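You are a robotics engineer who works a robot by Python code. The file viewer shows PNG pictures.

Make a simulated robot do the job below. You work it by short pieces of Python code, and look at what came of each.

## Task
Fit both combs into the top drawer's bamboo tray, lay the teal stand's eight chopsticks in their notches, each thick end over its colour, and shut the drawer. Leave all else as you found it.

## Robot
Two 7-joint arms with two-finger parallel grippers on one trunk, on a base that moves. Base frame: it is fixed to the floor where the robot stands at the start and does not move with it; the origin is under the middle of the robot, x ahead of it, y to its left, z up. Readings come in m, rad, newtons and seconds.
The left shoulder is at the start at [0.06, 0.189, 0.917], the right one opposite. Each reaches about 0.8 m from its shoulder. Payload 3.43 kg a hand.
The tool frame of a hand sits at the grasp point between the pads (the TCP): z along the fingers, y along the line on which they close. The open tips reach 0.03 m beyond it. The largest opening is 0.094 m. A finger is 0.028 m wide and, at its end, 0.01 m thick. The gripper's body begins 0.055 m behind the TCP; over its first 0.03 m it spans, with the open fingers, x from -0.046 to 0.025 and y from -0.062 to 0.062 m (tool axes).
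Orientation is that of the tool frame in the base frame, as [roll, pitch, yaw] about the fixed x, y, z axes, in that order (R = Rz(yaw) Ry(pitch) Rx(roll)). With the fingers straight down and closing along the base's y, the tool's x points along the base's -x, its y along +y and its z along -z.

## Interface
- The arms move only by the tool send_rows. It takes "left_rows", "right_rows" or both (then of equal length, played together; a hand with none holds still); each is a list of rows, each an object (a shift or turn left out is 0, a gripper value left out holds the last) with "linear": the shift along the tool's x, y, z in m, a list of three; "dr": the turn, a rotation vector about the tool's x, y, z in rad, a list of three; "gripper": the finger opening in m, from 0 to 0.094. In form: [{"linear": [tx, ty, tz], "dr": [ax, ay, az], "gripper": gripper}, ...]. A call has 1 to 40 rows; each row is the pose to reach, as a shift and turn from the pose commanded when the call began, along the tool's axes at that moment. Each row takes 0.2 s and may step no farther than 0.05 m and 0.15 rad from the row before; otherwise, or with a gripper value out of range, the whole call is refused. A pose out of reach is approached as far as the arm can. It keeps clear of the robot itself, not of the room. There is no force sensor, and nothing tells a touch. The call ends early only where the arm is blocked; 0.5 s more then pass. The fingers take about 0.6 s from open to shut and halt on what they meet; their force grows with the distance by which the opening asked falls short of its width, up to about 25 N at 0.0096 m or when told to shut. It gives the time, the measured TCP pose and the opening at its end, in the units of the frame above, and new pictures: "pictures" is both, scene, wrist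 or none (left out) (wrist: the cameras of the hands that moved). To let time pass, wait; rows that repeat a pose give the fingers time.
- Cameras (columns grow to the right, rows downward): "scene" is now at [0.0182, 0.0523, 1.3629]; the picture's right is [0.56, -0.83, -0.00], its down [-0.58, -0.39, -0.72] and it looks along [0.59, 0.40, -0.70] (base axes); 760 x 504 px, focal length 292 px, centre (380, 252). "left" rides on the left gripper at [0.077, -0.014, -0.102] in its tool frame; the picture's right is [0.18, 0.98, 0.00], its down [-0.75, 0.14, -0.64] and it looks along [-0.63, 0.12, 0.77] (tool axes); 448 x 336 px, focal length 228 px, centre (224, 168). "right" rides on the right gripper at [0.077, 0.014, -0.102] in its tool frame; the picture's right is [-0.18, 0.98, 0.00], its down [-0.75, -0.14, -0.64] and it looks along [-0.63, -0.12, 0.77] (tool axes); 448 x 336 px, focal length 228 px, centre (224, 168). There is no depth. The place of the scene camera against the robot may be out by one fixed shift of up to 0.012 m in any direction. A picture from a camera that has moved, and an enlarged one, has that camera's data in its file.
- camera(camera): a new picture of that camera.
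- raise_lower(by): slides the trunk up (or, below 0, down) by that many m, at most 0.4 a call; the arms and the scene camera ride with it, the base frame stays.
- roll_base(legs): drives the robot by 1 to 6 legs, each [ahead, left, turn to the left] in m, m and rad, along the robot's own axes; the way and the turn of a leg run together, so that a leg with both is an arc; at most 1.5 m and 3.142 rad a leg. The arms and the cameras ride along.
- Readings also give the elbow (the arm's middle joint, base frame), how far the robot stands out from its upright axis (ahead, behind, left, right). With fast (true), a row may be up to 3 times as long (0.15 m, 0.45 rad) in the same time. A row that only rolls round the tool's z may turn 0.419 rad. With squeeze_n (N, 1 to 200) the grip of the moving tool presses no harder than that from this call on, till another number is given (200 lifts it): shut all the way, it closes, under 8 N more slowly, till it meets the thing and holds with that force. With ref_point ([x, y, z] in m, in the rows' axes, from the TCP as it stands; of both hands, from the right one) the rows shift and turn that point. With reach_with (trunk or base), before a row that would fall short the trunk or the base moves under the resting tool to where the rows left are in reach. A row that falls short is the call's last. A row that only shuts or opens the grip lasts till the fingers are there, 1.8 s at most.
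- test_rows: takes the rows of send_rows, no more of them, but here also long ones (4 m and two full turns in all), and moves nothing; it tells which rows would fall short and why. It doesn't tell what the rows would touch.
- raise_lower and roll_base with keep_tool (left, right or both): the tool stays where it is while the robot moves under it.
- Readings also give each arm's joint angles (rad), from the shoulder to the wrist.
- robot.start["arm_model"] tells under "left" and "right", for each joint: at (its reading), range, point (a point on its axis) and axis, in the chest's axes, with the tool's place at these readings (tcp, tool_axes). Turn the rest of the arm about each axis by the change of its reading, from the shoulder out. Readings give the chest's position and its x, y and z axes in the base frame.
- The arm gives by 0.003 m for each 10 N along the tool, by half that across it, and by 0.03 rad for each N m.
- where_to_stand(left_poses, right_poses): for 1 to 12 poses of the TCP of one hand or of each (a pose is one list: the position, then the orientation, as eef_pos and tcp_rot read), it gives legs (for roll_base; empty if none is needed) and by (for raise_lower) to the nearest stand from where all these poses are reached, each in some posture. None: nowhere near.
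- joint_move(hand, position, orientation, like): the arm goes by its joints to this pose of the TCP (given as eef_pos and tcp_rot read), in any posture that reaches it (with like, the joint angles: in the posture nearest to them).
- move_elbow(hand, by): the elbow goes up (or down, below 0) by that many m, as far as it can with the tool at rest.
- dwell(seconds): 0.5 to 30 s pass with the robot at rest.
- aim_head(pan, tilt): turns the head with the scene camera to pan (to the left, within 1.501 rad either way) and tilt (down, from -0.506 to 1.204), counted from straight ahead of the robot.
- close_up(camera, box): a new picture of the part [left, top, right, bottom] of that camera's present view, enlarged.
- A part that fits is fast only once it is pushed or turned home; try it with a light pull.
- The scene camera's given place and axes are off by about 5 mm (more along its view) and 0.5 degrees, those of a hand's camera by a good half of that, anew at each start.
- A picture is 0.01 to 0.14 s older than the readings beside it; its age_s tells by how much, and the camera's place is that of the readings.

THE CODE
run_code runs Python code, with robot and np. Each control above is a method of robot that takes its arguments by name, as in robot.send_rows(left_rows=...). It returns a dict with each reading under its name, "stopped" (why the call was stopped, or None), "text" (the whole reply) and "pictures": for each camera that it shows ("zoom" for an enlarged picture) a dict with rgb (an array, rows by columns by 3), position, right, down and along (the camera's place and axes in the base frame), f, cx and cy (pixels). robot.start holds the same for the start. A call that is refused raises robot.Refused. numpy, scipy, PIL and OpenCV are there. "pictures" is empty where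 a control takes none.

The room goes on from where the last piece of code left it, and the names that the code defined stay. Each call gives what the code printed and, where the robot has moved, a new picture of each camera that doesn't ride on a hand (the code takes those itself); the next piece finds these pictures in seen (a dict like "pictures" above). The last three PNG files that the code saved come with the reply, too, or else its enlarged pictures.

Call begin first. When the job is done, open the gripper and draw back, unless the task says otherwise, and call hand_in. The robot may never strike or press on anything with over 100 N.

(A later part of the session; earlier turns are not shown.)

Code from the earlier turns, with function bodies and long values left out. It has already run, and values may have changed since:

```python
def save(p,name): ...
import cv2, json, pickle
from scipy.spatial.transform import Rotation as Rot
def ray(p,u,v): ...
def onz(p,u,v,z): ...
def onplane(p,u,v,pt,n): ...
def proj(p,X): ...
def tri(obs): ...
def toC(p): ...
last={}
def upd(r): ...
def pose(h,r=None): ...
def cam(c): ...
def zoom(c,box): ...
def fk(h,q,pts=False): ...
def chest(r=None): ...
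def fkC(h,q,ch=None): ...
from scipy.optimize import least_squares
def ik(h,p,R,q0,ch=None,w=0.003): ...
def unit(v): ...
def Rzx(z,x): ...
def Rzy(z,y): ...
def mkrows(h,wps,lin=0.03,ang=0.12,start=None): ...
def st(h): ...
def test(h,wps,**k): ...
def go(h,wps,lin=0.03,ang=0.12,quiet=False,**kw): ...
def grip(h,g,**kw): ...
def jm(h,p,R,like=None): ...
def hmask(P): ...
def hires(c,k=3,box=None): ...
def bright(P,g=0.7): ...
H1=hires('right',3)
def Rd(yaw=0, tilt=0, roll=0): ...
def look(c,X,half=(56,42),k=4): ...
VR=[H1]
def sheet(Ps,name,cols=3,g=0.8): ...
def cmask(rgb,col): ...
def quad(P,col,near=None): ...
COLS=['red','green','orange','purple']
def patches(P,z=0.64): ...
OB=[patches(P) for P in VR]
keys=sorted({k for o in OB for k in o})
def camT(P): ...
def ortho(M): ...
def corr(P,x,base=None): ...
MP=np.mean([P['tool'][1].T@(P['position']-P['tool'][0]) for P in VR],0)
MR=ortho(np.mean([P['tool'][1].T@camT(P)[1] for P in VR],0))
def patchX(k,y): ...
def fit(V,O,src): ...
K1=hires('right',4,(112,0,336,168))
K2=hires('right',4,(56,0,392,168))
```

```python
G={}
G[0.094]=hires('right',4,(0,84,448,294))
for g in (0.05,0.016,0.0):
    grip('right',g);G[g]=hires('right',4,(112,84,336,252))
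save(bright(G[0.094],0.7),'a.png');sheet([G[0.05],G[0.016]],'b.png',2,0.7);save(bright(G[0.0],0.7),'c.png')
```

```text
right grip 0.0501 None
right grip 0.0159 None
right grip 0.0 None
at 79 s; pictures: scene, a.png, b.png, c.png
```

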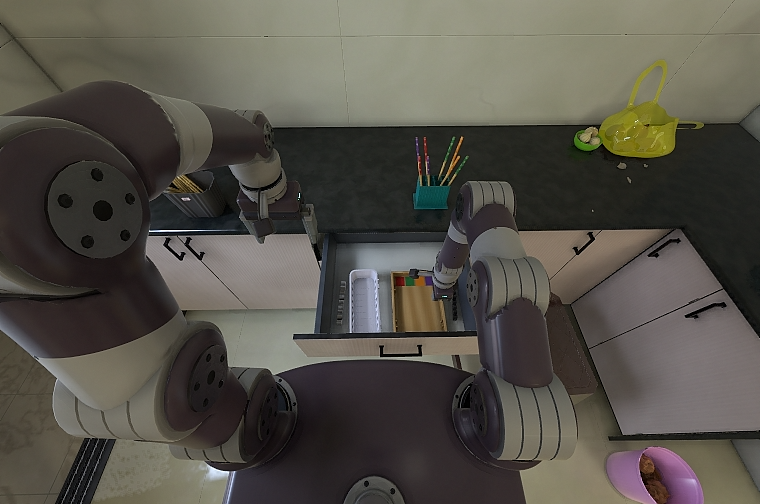

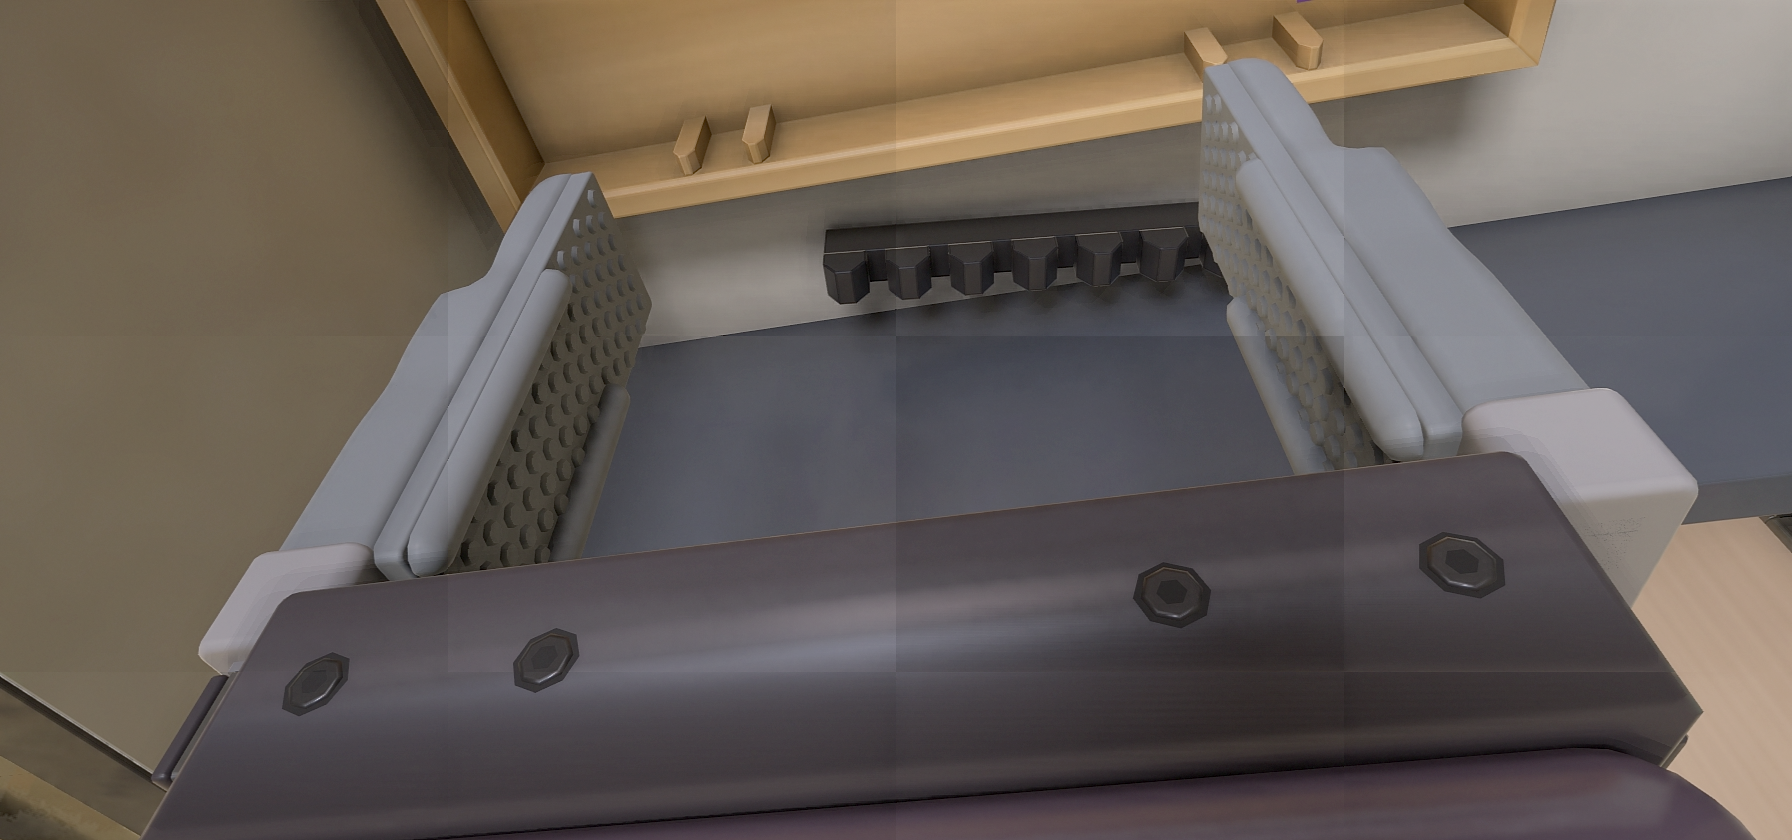

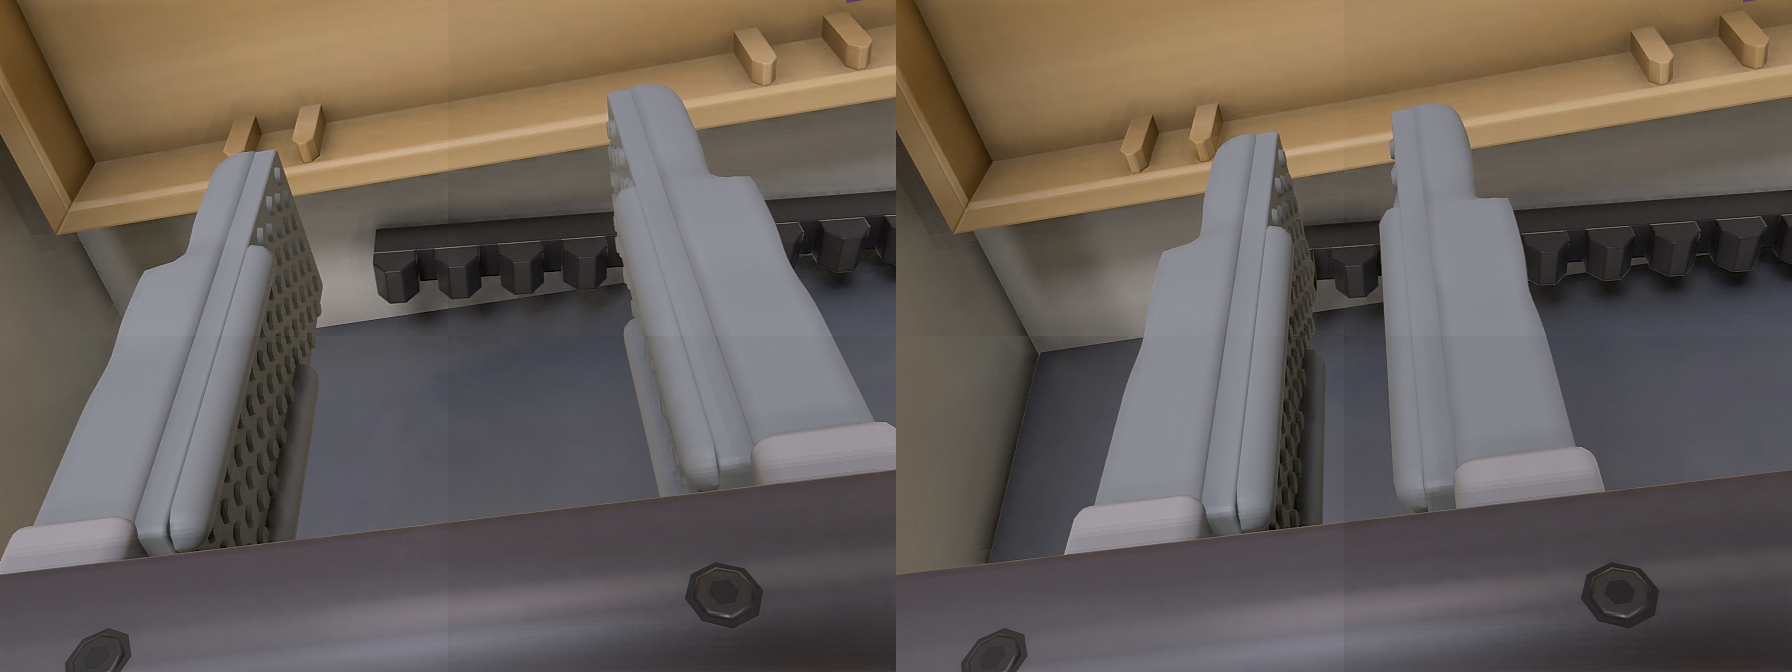

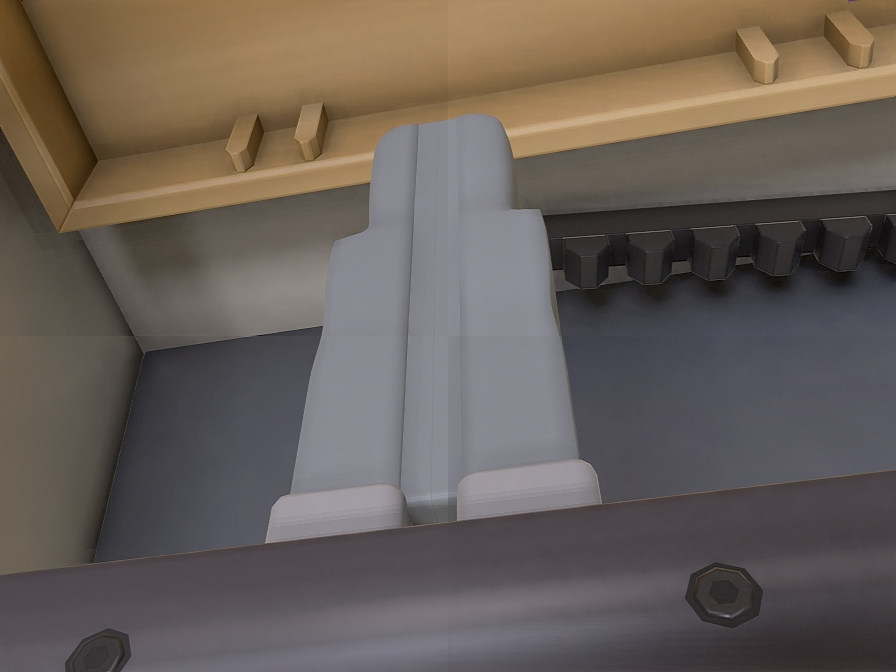

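```python
def toolcam(P,mp,mR):
    Q=dict(P);Q.update(position=mp,right=mR[:,0],down=mR[:,1],along=mR[:,2]);return Q
FR=[(G[0.094],0.0938,{('t',-1,1):(590,172),('t',-1,-1):(651,304),('s',-1):(441,294),('t',1,1):(1204,67),('t',1,-1):(1199,220),('s',1):(1386,148),('b',-1):(315,684),('a',-1):(546,660),('a',1):(1172,595),('b',1):(1462,565)}),
(G[0.05],0.0501,{('t',-1,1):(275,149),('t',-1,-1):(323,286),('s',-1):(144,271),('t',1,1):(607,92),('s',1):(751,177)}),
(G[0.016],0.0159,{('t',-1,1):(382,132),('s',-1):(267,251),('t',1,1):(495,112),('s',1):(612,198)}),
(G[0.0],0.0,{('s',-1):(334,240),('s',1):(541,209)})]
def fX(k,g,y):
    if k[0]=='t': return np.array([k[2]*y[0],k[1]*(g/2+y[1]),y[2]])
    if k[0]=='s': return np.array([y[3],k[1]*(g/2+y[4]),y[5]])
    return np.array([y[6],k[1]*(y[8] if k[0]=='a' else y[9]),y[7]])
Y0=np.array([0.012,0,0.03,0.012,0.014,0.01,0.025,-0.06,0.025,0.045])
def calib(V,O,F,MP,MR,tray0=None,Yfix=None):
    n=len(V)
    def f(x):
        r=[];mp=MP+MR@x[:3];mR=MR@Rot.from_rotvec(x[3:6]).as_matrix()
        for i,(P,o) in enumerate(zip(V,O)):
            Q=corr(P,x[:6]+x[23+6*i:29+6*i])
            r+=list(((proj(Q,np.array([patchX(k,x[6:13]) for k in o]))-np.array(list(o.values())))/0.7).ravel())
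        for P,g,o in F:
            Q=toolcam(P,mp,mR)
            r+=list(((proj(Q,np.array([fX(k,g,x[13:23]) for k in o]))-np.array(list(o.values())))/1.0).ravel())
        e=x[23:].reshape(-1,6)/np.array([.0005]*3+[.001]*3)
        ex=[] if tray0 is None else (x[6:13]-tray0)/np.array([0.001,0.001,0.001,0.002,0.0002,0.0002,0.0002])
        ey=[] if Yfix is None else (x[13:23]-Yfix)/0.0003
        return np.r_[r,e.ravel(),x[:3]/0.003,x[3:6]/0.005,(x[15]-0.03)/0.001,(x[19]-0.025)/0.002,ex,ey]
    s=least_squares(f,np.r_[np.zeros(6),0.42,-0.31,0.642,0,0.04,0.038,0.035,Y0,np.zeros(6*n)],x_scale=0.001)
    sd=np.sqrt(np.diag(np.linalg.inv(s.jac.T@s.jac)))
    print('cost',s.cost,len(s.fun));print('mount',s.x[:6],sd[:6]);print('tray',s.x[6:13],sd[6:13]);print('finger',s.x[13:23]);print('view',np.abs(s.x[23:].reshape(-1,6)).mean(0));return s.x
xr=calib(VR,OB,FR,MP,MR)
```

```text
cost 80.00164750630503 308
mount [-0.0017 -0.0018  0.0041 -0.0008  0.0039 -0.0024] [0.0002 0.0007 0.0008 0.0023 0.001  0.0007]
tray [ 0.4202 -0.3098  0.6416  0.0024  0.0396  0.038   0.0346] [0.0004 0.0003 0.0019 0.0012 0.0002 0.0002 0.0002]
finger [ 0.0135  0.0007  0.0298  0.0143  0.0138 -0.0003  0.0241 -0.0639  0.0212  0.0387]
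view [0.0003 0.0002 0.0001 0.0002 0.0004 0.0002]
at 79 s; pictures: none, as the robot has not moved
```

```python
CAL={'right':xr[:6],'left':np.zeros(6),'scene':np.zeros(6)}
def cam(c):
    P=toC(robot.camera(camera=c)['pictures'][c]);Q=corr(P,CAL[c]);Q['raw']=camT(P);return Q
def zoom(c,box):
    P=toC(robot.close_up(camera=c,box=[float(b) for b in box])['pictures']['zoom']);Q=corr(P,CAL[c]);Q['raw']=camT(P);return Q
K1c,K2c,H1c=[corr(P,xr[:6]) for P in (K1,K2,H1)];G0c=corr(G[0.0],xr[:6])
ZF=0.6416
for nm,uv in [('near rib1 floor',(469,455)),('near rib1 floor b',(483,453)),('near rib2 floor a',(527,445)),('near rib2 floor b',(547,442)),('far rib1 a',(961,367)),('far rib1 b',(983,363)),('far rib2 a',(1049,352)),('far rib2 b',(1072,348)),('corner near',(319,498)),('corner far',(1241,340))]:
    print(nm,onz(K2c,*uv,ZF))
print('rim corner near',tri([(K1c,61,491),(G0c,62,231)]))
print('rim corner far',tri([(K1c,852,356),(K2c,1313,399),(H1c,567,513)]))
print('comb near bottom',tri([(K1c,319,516),(K2c,603,567)]))
print('comb near tooth top',tri([(K1c,330,565),(K2c,622,639)]))
print('near rib1 top',tri([(K1c,202,443),(K2c,467,510)]))
print('far rib2 top',tri([(K1c,679,359),(K2c,1087,405)]))
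go('right',[([0.34,-0.40,0.78],Rd(-90,0),0.094)],lin=0.02)
K3=hires('right',4,(112,0,336,168));save(bright(K3,0.5),'a.png')
go('right',[([0.34,-0.37,0.86],Rd(-90,0)),([0.35,-0.42,0.86],Rd(-45,0)),([0.35,-0.43,0.86],Rd(0,0))],lin=0.02)
K4=look('right',[0.32,-0.44,0.65],(112,84),4);save(bright(K4,0.5),'b.png')
```

```text
near rib1 floor [ 0.2366 -0.3883  0.6416]
near rib1 floor b [ 0.2407 -0.3884  0.6416]
near rib2 floor a [ 0.2535 -0.3883  0.6416]
near rib2 floor b [ 0.2592 -0.3884  0.6416]
far rib1 a [ 0.3726 -0.3875  0.6416]
far rib1 b [ 0.3783 -0.3874  0.6416]
far rib2 a [ 0.3953 -0.3875  0.6416]
far rib2 b [ 0.4011 -0.3875  0.6416]
corner near [ 0.1896 -0.3934  0.6416]
corner far [ 0.4445 -0.3933  0.6416]
rim corner near (array([ 0.1837, -0.4007,  0.6661]), [0.0003207553797580949, 0.0003207553797580421])
rim corner far (array([ 0.4506, -0.3992,  0.6658]), [0.0013458126368405543, 0.0010161415021398255, 0.002242990030064935])
comb near bottom (array([ 0.2645, -0.4337,  0.6386]), [0.00020587471075254795, 0.00020587471075236917])
comb near tooth top (array([ 0.2692, -0.4449,  0.6618]), [9.604400353603747e-05, 9.604400353627341e-05])
near rib1 top (array([ 0.238 , -0.3931,  0.6646]), [0.0003610123408330151, 0.00036101234083293806])
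far rib2 top (array([ 0.3975, -0.3926,  0.6645]), [8.411865344103836e-05, 8.411865344094579e-05])
!! None err [ 0.002   0.0005 -0.0045] 0.006
right p [ 0.342  -0.3995  0.7755] z [-0.003  0.005 -1.   ] x [0.002 1.    0.005] g 0.0934 q [0.112, 1.363, 0.052, 1.501, 0.016, 0.229, 1.435] chest [-0.122 -0.159  1.215]
!! None err [-0.0027  0.0007  0.003 ] 0.009
right p [ 0.3473 -0.4293  0.863 ] z [ 0.004 -0.008 -1.   ] x [-1.     0.002 -0.004] g 0.0934 q [0.178, 1.11, 0.077, 1.63, -0.021, 0.321, -0.169] chest [-0.123 -0.159  1.215]
at 85 s; pictures: scene, a.png, b.png
```

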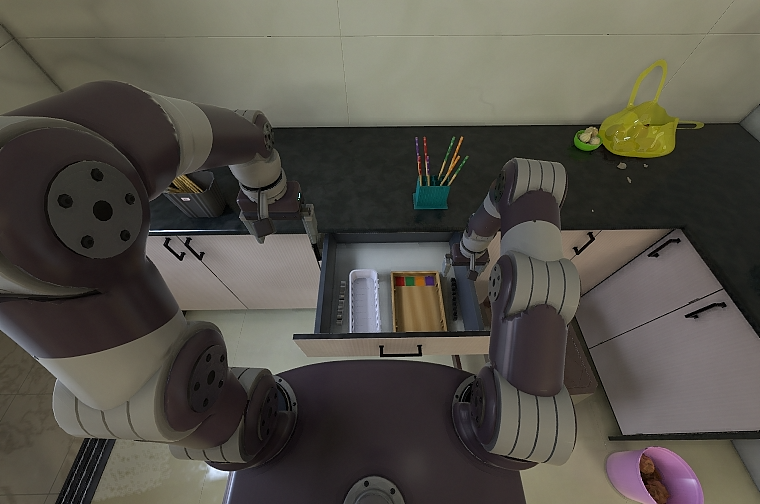

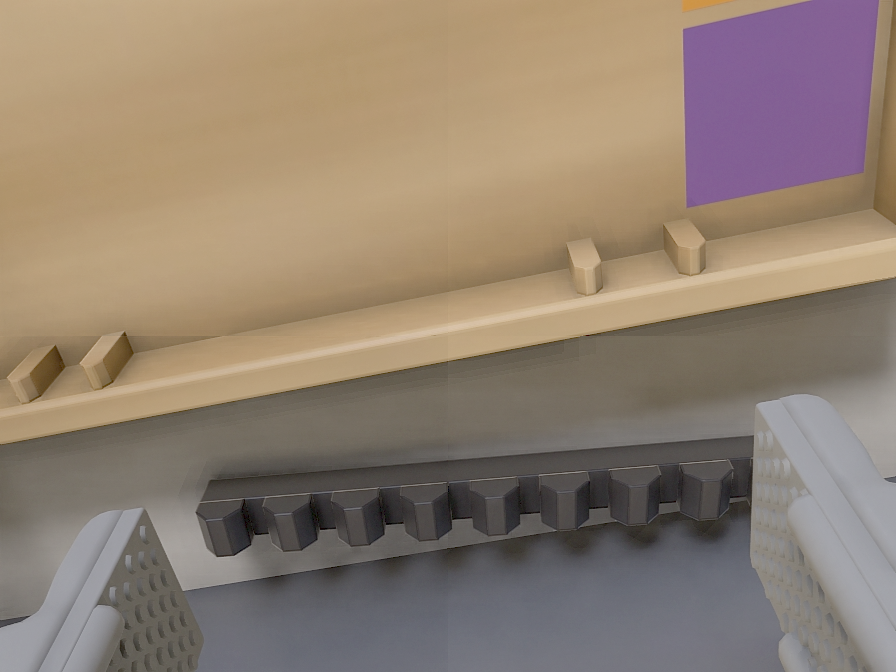

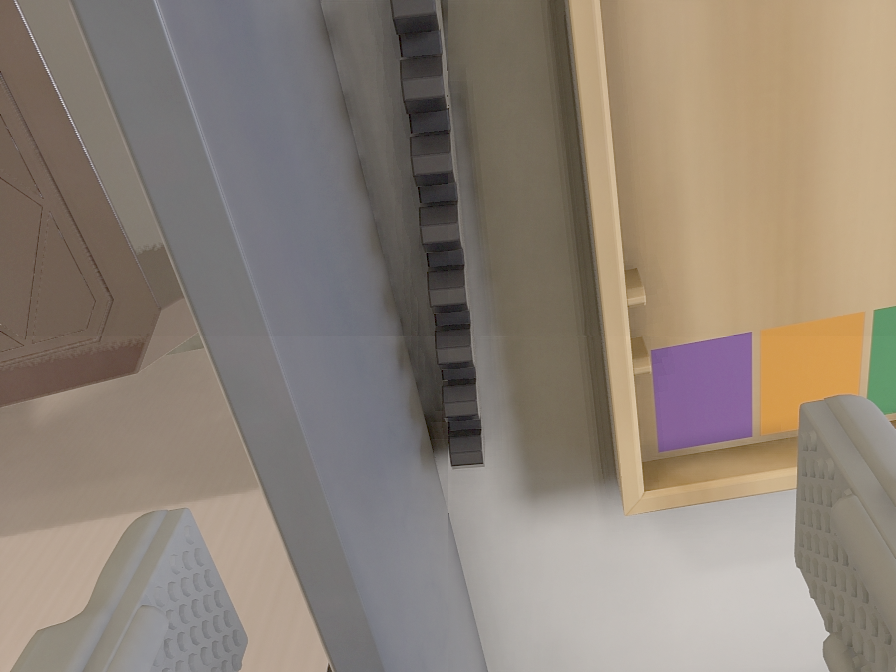

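```python
ZT=0.662
for uv in [(452,466),(484,464),(404,87),(445,84),(412,156),(452,153)]: print(uv,onz(K4,*uv,ZT))
for uv in [(210,481),(750,436)]: print(uv,onz(K3,*uv,0.6386))
for uv in [(226,556),(294,551),(361,546),(432,540),(499,535),(568,531),(638,525),(709,519)]: print(uv,onz(K3,*uv,ZT))
q,e=ik('right',np.array([0.33,-0.09,0.88]),Rd(90,0),np.array(last['right_joint angles']));print(q,e)
st('left')
```

```text
(452, 466) [ 0.4205 -0.4595  0.662 ]
(484, 464) [ 0.4218 -0.448   0.662 ]
(404, 87) [ 0.3046 -0.4482  0.662 ]
(445, 84) [ 0.306  -0.4368  0.662 ]
(412, 156) [ 0.3216 -0.45    0.662 ]
(452, 153) [ 0.323  -0.4384  0.662 ]
(210, 481) [ 0.2653 -0.4326  0.6386]
(750, 436) [ 0.417  -0.4466  0.6386]
(226, 556) [ 0.2707 -0.4441  0.662 ]
(294, 551) [ 0.2895 -0.446   0.662 ]
(361, 546) [ 0.3079 -0.4478  0.662 ]
(432, 540) [ 0.3272 -0.4494  0.662 ]
(499, 535) [ 0.3452 -0.4512  0.662 ]
(568, 531) [ 0.3636 -0.4533  0.662 ]
(638, 525) [ 0.3822 -0.4548  0.662 ]
(709, 519) [ 0.4008 -0.4564  0.662 ]
[-0.5916  1.191  -0.0102  1.4358 -0.0022  0.5245 -0.9894] 5.739713449196081e-05
left p [0.2511 0.0115 1.1947] z [-0.002 -0.001 -1.   ] x [-1.     0.013  0.002] g 0.0941 q [-0.042, 0.091, 0.049, 2.039, 0.0, 0.963, 0.042] chest [-0.123 -0.159  1.215]
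at 85 s; pictures: none, as the robot has not moved
```

```python
ZD=0.6384
a=[onz(K4,*uv,ZD) for uv in [(322,0),(432,440),(485,660)]];print(a)
print([onz(corr(K1,xr[:6]),*uv,ZD) for uv in [(204,620),(700,555)]],onz(G0c,146,351,ZD))
tw=np.mean([x[1] for x in a])
for uv in [(157,0),(243,290),(352,665)]: print('inner top',onplane(K4,*uv,[0,tw,0],[0,1,0]))
zt=onplane(K4,243,290,[0,tw,0],[0,1,0])[2]
for uv in [(84,0),(206,350),(330,668)]: print('outer',onz(K4,*uv,zt))
mpR=MP+MR@xr[:3];mRR=MR@Rot.from_rotvec(xr[3:6]).as_matrix()
T=toolcam(G[0.094],mpR,mRR)
for uv in [(286,596),(1520,453),(1702,712),(143,835)]: print('rail',onplane(T,*uv,[0.0241,0,0],[1,0,0]))
T=toolcam(H1,mpR,mRR)
for uv in [(1344,945),(55,1005),(1215,818),(165,897)]: print('body',onplane(T,*uv,[0.0241,0,0],[1,0,0]))
save(zoom('scene',[430,190,530,300]),'a.png')
```

```text
[array([ 0.2825, -0.4686,  0.6384]), array([ 0.4203, -0.4681,  0.6384]), array([ 0.5305, -0.4686,  0.6384])]
[array([ 0.2067, -0.4695,  0.6384]), array([ 0.4062, -0.4734,  0.6384])] [ 0.1732 -0.4677  0.6384]
inner top [ 0.2724 -0.4685  0.7896]
inner top [ 0.3135 -0.4685  0.7968]
inner top [ 0.3877 -0.4685  0.8113]
outer [ 0.2704 -0.4767  0.7968]
outer [ 0.3223 -0.4789  0.7968]
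outer [ 0.399  -0.4789  0.7968]
rail [ 0.0241 -0.0456 -0.0557]
rail [ 0.0241  0.046  -0.0559]
rail [ 0.0241  0.0459 -0.0741]
rail [ 0.0241 -0.0457 -0.0735]
body [ 0.0241  0.0436 -0.0836]
body [ 0.0241 -0.0436 -0.0826]
body [ 0.0241  0.0409 -0.0759]
body [ 0.0241 -0.039  -0.0754]
at 85 s; pictures: a.png
```

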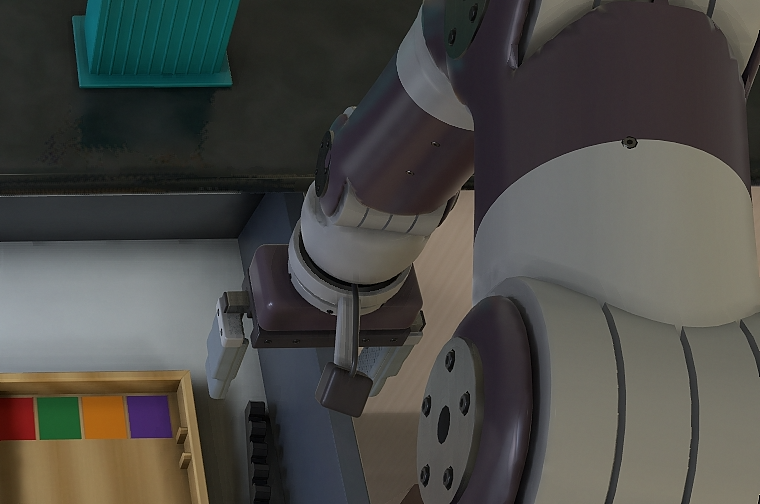

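```python
MNT={'right':(MP,MR)}
def est(h):
    # mean of three noisy readings of the tool pose
    p1,R1=pose(h);p2,R2,_=fkC(h,last[h+'_joint angles'])
    cp,cR=cam(h)['raw'];mp,mR=MNT[h];R3=ortho(cR@mR.T);p3=cp-R3@mp
    return (p1+0.7*p2+p3)/2.7,ortho(R1+0.7*R2+R3)
CMD={}
def mv(h,wps,lin=0.03,ang=0.12,hold=0,quiet=False,**kw):
    rows,(pe,Re)=mkrows(h,wps,lin,ang,start=CMD[h])
    rows+= [dict(rows[-1]) for _ in range(hold)]
    assert len(rows)<=40,len(rows)
    r=upd(robot.send_rows(**{h+'_rows':rows},**kw))
    p,R=est(h);e=p-pe;ea=Rot.from_matrix(R@Re.T).as_rotvec()
    if r['stopped'] or np.linalg.norm(e)>0.008 or np.linalg.norm(ea)>0.04:
        print('!!',r['stopped'],'err',e,ea,r['text'][:300]);CMD[h]=(p,R);r['bad']=True
    else: CMD[h]=(pe,Re);r['bad']=False
    if not quiet: print(h,'at',p,'err mm',np.round(e*1000,1),'mrad',np.round(ea*1000,0),'g',last[h+'_gripper_width'],'q',last[h+'_joint angles'])
    return r
def jmv(h,p,R,like=None):
    if like is None: like=last[h+'_joint angles']
    q,e=ik(h,np.array(p),R,np.array(like))
    if e>0.003: print('ik residual',e,q)
    r=jm(h,p,R,like=q);CMD[h]=(np.array(p,float),R);print('   est err',np.round((est(h)[0]-p)*1000,1));return r
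jmv('right',[0.32,-0.38,0.92],Rd(0,0))
for p in ([0.32,-0.38,0.86],[0.32,-0.30,0.86],[0.28,-0.30,0.80],[0.34,-0.30,0.80],[0.34,-0.30,0.86]):
    mv('right',[(p,Rd(0,0))]);upd(robot.dwell(seconds=0.6));print('    after dwell',np.round((est('right')[0]-p)*1000,1),chest()[0])
```

```text
right p [ 0.3208 -0.3808  0.9208] z [ 0.002  0.002 -1.   ] x [-1.     0.001 -0.002] g 0.0934 q [0.07, 0.887, 0.108, 1.847, 0.0, 0.298, -0.082] chest [-0.125 -0.159  1.216]
   est err [ 0.4 -0.3  0.5]
right at [ 0.3201 -0.3813  0.8607] err mm [ 0.1 -1.3  0.7] mrad [2. 2. 0.] g 0.0934 q [0.073, 1.037, 0.15, 1.744, 0.009, 0.213, -0.093]
    after dwell [-0.  -1.6  0.7] [-0.1241 -0.1584  1.216 ]
right at [ 0.3178 -0.2997  0.86  ] err mm [-2.2  0.3 -0. ] mrad [ 0. -0. -0.] g 0.0934 q [-0.138, 1.035, 0.162, 1.733, 0.002, 0.211, 0.124]
    after dwell [-2.  -0.2 -0.1] [-0.1235 -0.1591  1.2157]
right at [ 0.2796 -0.3003  0.7987] err mm [-0.4 -0.3 -1.3] mrad [ 1.  1. -2.] g 0.0934 q [-0.15, 1.15, 0.25, 1.714, 0.04, 0.028, 0.099]
    after dwell [ 0.  -0.2 -0.7] [-0.1235 -0.1591  1.2157]
right at [ 0.3406 -0.3001  0.8015] err mm [ 0.6 -0.1  1.5] mrad [1. 3. 0.] g 0.0934 q [-0.129, 1.241, 0.154, 1.51, 0.009, 0.239, 0.108]
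    after dwell [ 0.2 -0.4  0.7] [-0.1233 -0.1591  1.2157]
right at [ 0.3395 -0.3015  0.8615] err mm [-0.5 -1.5  1.5] mrad [ 3. -2. -0.] g 0.0934 q [-0.126, 1.058, 0.157, 1.642, 0.007, 0.281, 0.108]
    after dwell [-0.4 -1.5  1.5] [-0.1235 -0.1591  1.2157]
at 93 s; pictures: scene
```

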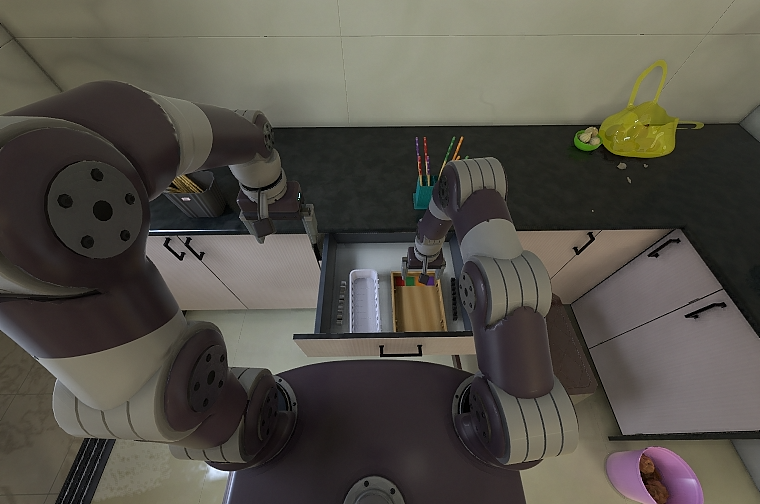

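```python
mv('right',[([0.32,-0.32,0.98],Rd(0,0)),([0.25,-0.56,1.0],Rd(0,0))],lin=0.04)
MNT['left']=(MP*np.array([1,-1,1]),np.array([[0.1848,-0.7542,-0.6301],[0.9828,0.1415,0.1188],[0,-0.6412,0.7674]]))
jmv('left',[0.3,-0.02,0.95],Rd(0,0),like=[0,0.8,0.15,1.8,0,0.3,0])
VL=[];allL=[]
for p,R in [([0.34,-0.03,0.86],Rd(0,0)),([0.33,-0.09,0.86],Rd(60,0)),([0.33,-0.08,0.86],Rd(90,0))]:
    mv('left',[(p,R)],ang=0.14)
    allL.append(look('left',[0.32,-0.03,0.65],(112,84),4))
sheet(allL,'a.png',2,0.7)
```

```text
right at [ 0.2486 -0.559   0.9999] err mm [-1.4  1.  -0.1] mrad [ 4.  0. -0.] g 0.0934 q [0.579, 0.625, 0.155, 1.906, 0.007, 0.457, -0.597]
left p [ 0.301  -0.0193  0.9501] z [-0.001  0.002 -1.   ] x [-1.     0.004  0.001] g 0.0941 q [-0.12, 0.672, 0.325, 1.841, -0.005, 0.302, 0.136] chest [-0.123 -0.16   1.223]
   est err [0.3 0.7 0.5]
left at [ 0.341  -0.0288  0.8581] err mm [ 1.   1.2 -1.9] mrad [ 2.  2. -4.] g 0.0941 q [-0.131, 1.004, 0.314, 1.534, -0.007, 0.29, 0.147]
left at [ 0.3304 -0.0895  0.8588] err mm [ 0.4  0.5 -1.2] mrad [ 4.  4. -2.] g 0.0941 q [-0.283, 1.002, 0.323, 1.513, -0.007, 0.307, 1.349]
left at [ 0.3303 -0.0787  0.86  ] err mm [ 0.3  1.3 -0. ] mrad [-0.  3.  4.] g 0.0941 q [-0.255, 0.988, 0.337, 1.522, 0.007, 0.295, 1.836]
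at 103 s; pictures: scene, a.png
```

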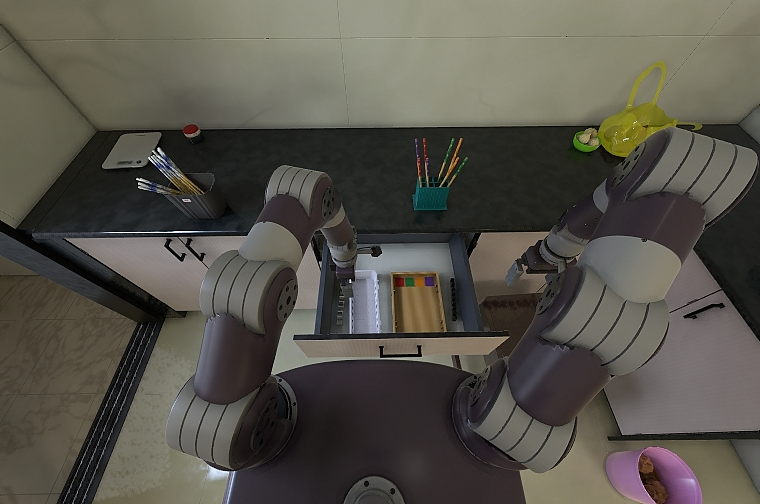

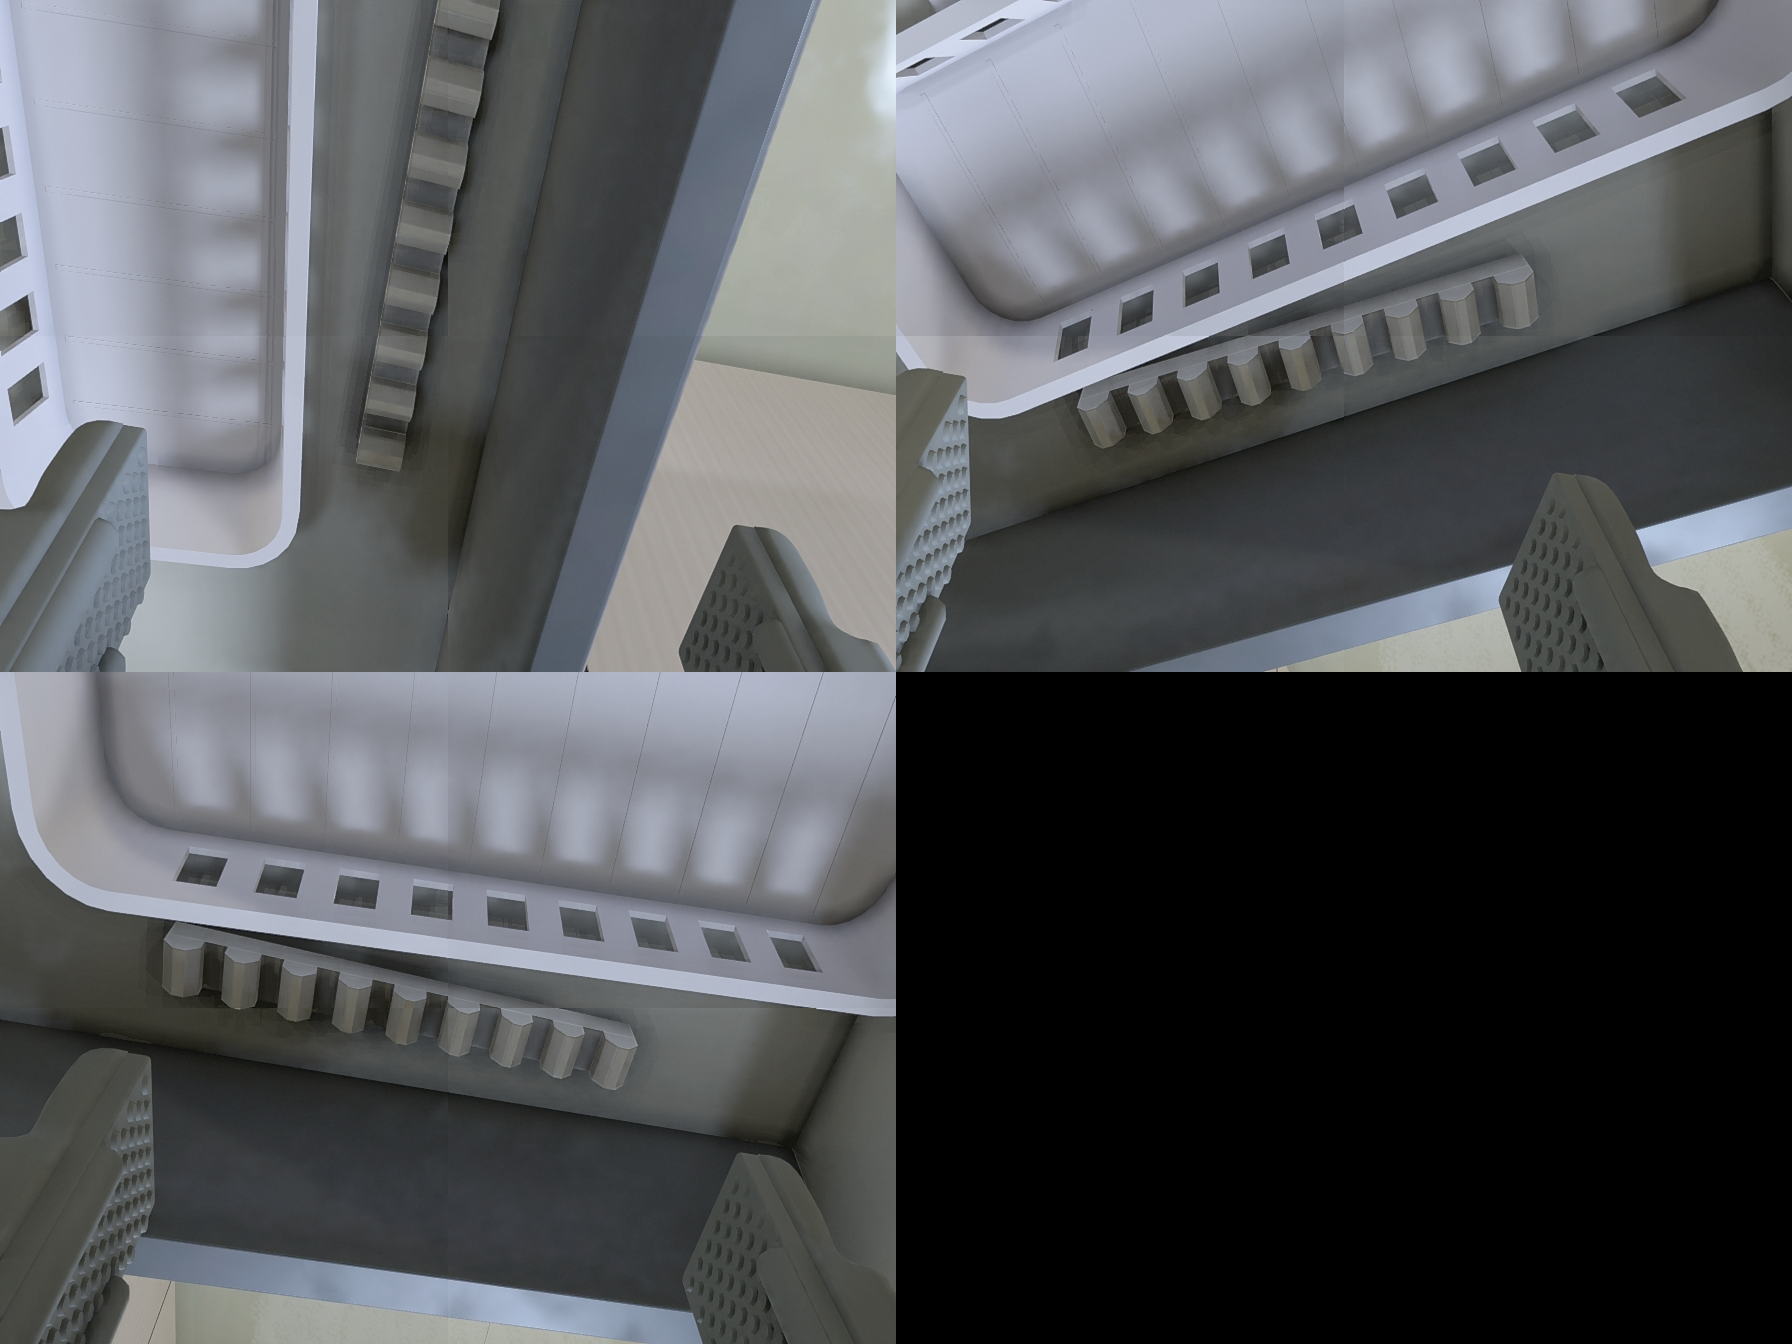

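```python
VL=[]
for p,R in [([0.36,-0.31,0.87],Rd(90,0)),([0.36,-0.32,0.87],Rd(45,0)),([0.33,-0.30,0.87],Rd(0,0)),([0.36,-0.27,0.87],Rd(-45,0)),([0.37,-0.26,0.87],Rd(-90,0))]:
    mv('left',[(p,R)],ang=0.14)
    VL.append(look('left',[0.42,-0.31,0.642],(74,56),3))
mv('left',[([0.33,-0.28,0.80],Rd(-90,0))])
VL.append(look('left',[0.42,-0.31,0.642],(110,83),2))
GL={}
GL[0.094]=hires('left',4,(0,84,448,294))
for g in (0.05,0.016):
    grip('left',g);GL[g]=hires('left',4,(112,84,336,252))
sheet(VL,'c.png')
save(bright(GL[0.094],0.7),'a.png');sheet([GL[0.05],GL[0.016]],'b.png',2,0.7)
```

```text
left at [ 0.3629 -0.3077  0.8694] err mm [ 2.9  2.3 -0.6] mrad [3. 3. 1.] g 0.0941 q [-0.656, 1.417, 0.031, 0.857, 0.002, 0.838, 2.239]
left at [ 0.3597 -0.3194  0.87  ] err mm [-0.3  0.6 -0. ] mrad [1. 1. 1.] g 0.0941 q [-0.677, 1.44, 0.024, 0.812, 0.0, 0.864, 1.475]
left at [ 0.3297 -0.3001  0.8693] err mm [-0.3 -0.1 -0.7] mrad [ 0. -5. -1.] g 0.0941 q [-0.686, 1.253, 0.154, 1.049, -0.003, 0.679, 0.7]
left at [ 0.36   -0.2706  0.8704] err mm [-0.  -0.6  0.4] mrad [ 2.  5. -3.] g 0.0941 q [-0.604, 1.278, 0.141, 1.005, 0.002, 0.721, -0.173]
left at [ 0.3705 -0.2596  0.8696] err mm [ 0.5  0.4 -0.4] mrad [ 1.  1. -0.] g 0.0941 q [-0.576, 1.283, 0.147, 0.99, 0.0, 0.721, -0.983]
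left at [ 0.33   -0.2796  0.8014] err mm [-0.   0.4  1.4] mrad [ 1.  3. -1.] g 0.0941 q [-0.653, 1.414, 0.182, 0.93, 0.0, 0.616, -0.906]
left grip 0.05 None
left grip 0.0163 None
at 115 s; pictures: scene, c.png, a.png, b.png
```

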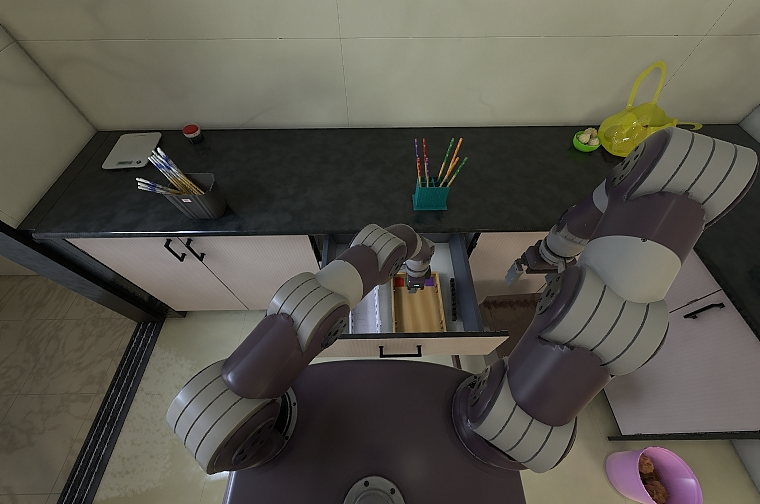

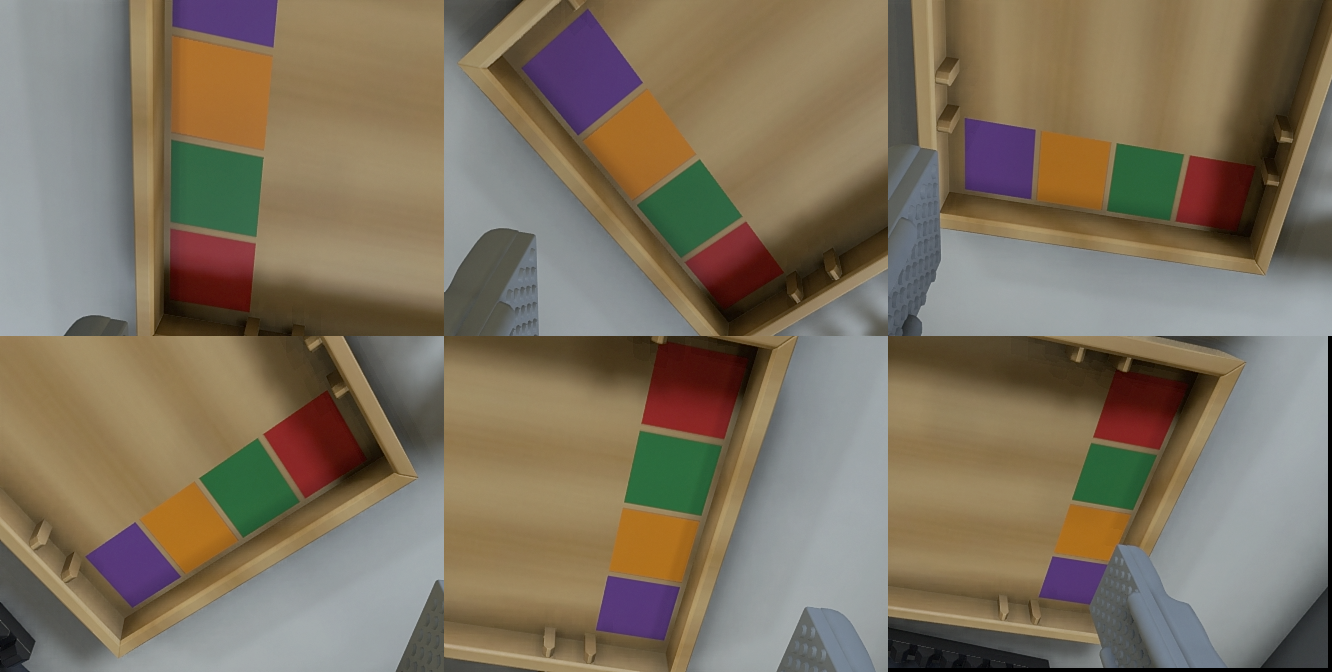

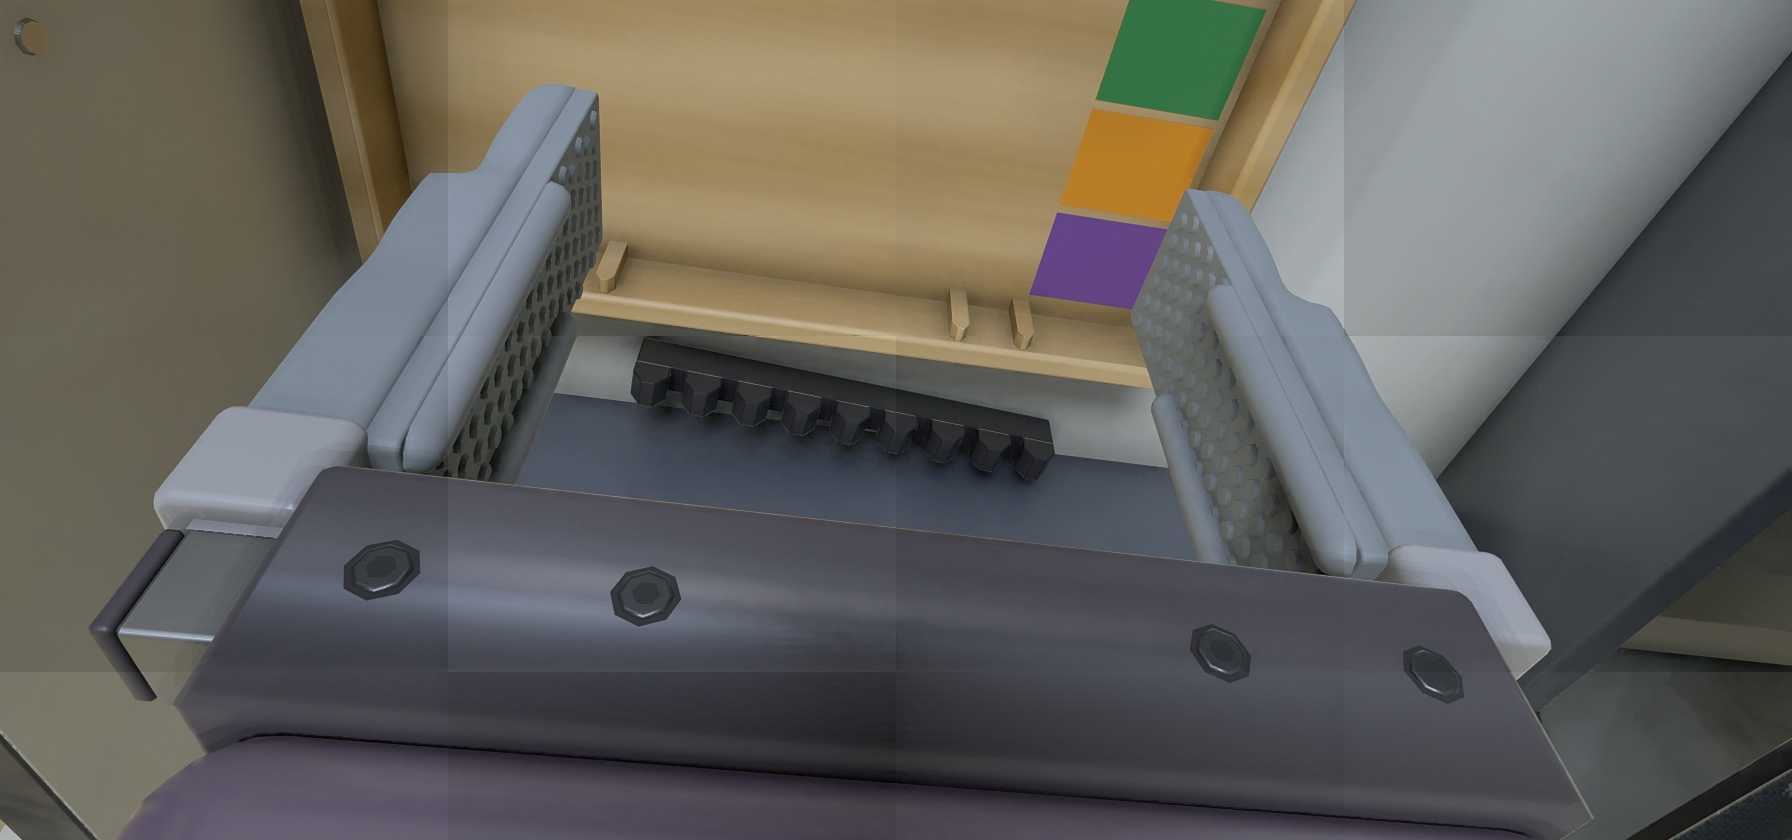

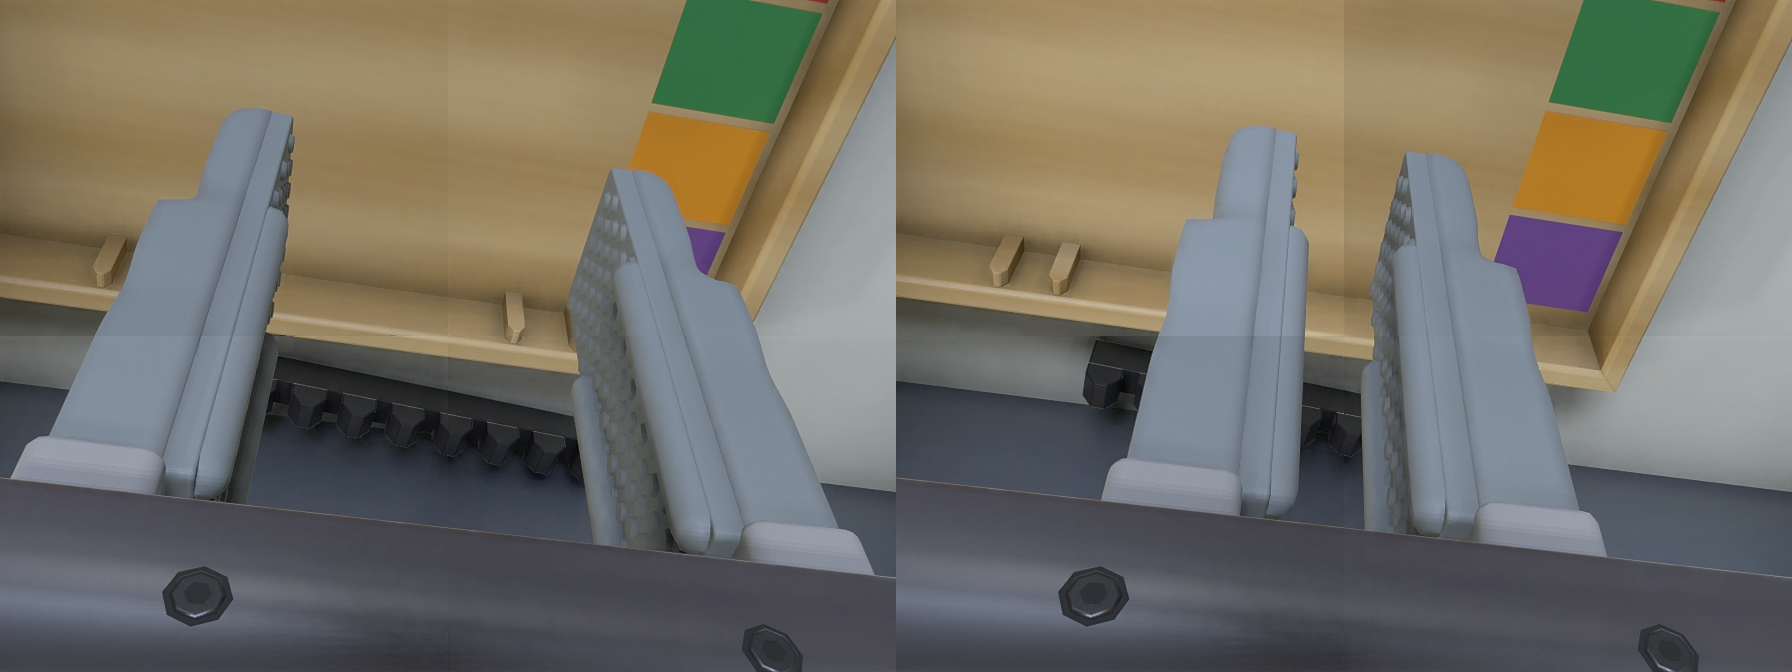

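```python
def patches(P,z=0.6416):
    out={}
    for i,col in enumerate(COLS):
        q=quad(P,col,proj(P,[0.42,-0.31+(1.5-i)*0.038,z]))
        if q is None: continue
        X=np.array([onz(P,*u,z) for u in q]);c=X.mean(0)
        ok=all(abs(abs(x[0]-c[0])-0.0198)<0.0015 and abs(abs(x[1]-c[1])-0.0173)<0.0015 for x in X)
        if not ok: continue
        for u,x in zip(q,X): out[(col,int(x[0]>c[0]),int(x[1]>c[1]))]=u
    return out
OL=[patches(P) for P in VL];print([len(o) for o in OL])
MPL=np.mean([P['tool'][1].T@(P['position']-P['tool'][0]) for P in VL+allL],0);MRL=ortho(np.mean([P['tool'][1].T@camT(P)[1] for P in VL+allL],0));print(MPL,MRL)
MNT['left']=(MPL,MRL)
FL=[(GL[0.094],0.0941,{('t',-1,1):(599,93),('t',-1,-1):(602,241),('s',-1):(429,174),('t',1,1):(1187,190),('t',1,-1):(1131,319),('s',1):(1330,308),('b',-1):(382,570),('a',-1):(645,596),('a',1):(1220,653),('b',1):(1433,674)}),
(GL[0.05],0.05,{('t',-1,1):(294,116),('s',-1):(159,200),('t',1,1):(612,168),('t',1,-1):(567,302),('s',1):(739,285)}),
(GL[0.016],0.0161,{('t',-1,1):(401,133),('s',-1):(289,220),('t',1,1):(511,152),('s',1):(622,268)})]
xl=calib(VL,OL,FL,MPL,MRL,tray0=None,Yfix=xr[13:23])
CAL['left']=xl[:6]
A0,A1,A2=[corr(P,xl[:6]) for P in allL]
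print('far tooth top',tri([(A1,1107-896,447),(A2,182,995-672)]))
print('near tooth top',tri([(A1,1522-896,328),(A2,609,1089-672)]))
for uv in [(358,464),(401,472),(425,88),(478,96)]: print(uv,onz(A0,*uv,0.662))
print('wall',[onz(A0,*uv,ZD) for uv in [(580,0),(470,510)]],[onz(A2,*uv,ZD) for uv in [(0,1020-672),(795,1149-672)]])
```

```text
[12, 16, 16, 16, 16, 16]
[ 0.0776 -0.0141 -0.1018] [[ 0.1839 -0.7534 -0.6314]
 [ 0.9829  0.1411  0.1179]
 [ 0.0003 -0.6423  0.7665]]
cost 56.45103076368581 276
mount [ 0.0007 -0.0031 -0.003   0.0036  0.0004  0.0067] [0.0001 0.0003 0.0003 0.0019 0.0009 0.0008]
tray [ 0.4196 -0.3093  0.6407  0.0015  0.0398  0.0382  0.0348] [0.0004 0.0003 0.0015 0.0013 0.0002 0.0002 0.0002]
finger [ 0.0139  0.0008  0.0297  0.0144  0.0145  0.      0.0242 -0.0641  0.0216  0.0393]
view [0.0003 0.0002 0.0002 0.0003 0.0004 0.0003]
far tooth top (array([ 0.4083, -0.0315,  0.6665]), [0.00014526343504789454, 0.00014526343504782155])
near tooth top (array([ 0.2586, -0.0222,  0.662 ]), [0.00011993789861667185, 0.00011993789861673057])
(358, 464) [ 0.4128 -0.0445  0.662 ]
(401, 472) [ 0.4133 -0.0289  0.662 ]
(425, 88) [ 0.2961 -0.0394  0.662 ]
(478, 96) [ 0.2954 -0.0245  0.662 ]
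wall [array([0.2703, 0.0009, 0.6384]), array([0.4372, 0.0018, 0.6384])] [array([0.4798, 0.0023, 0.6384]), array([0.1694, 0.0008, 0.6384])]
at 115 s; pictures: none, as the robot has not moved
```

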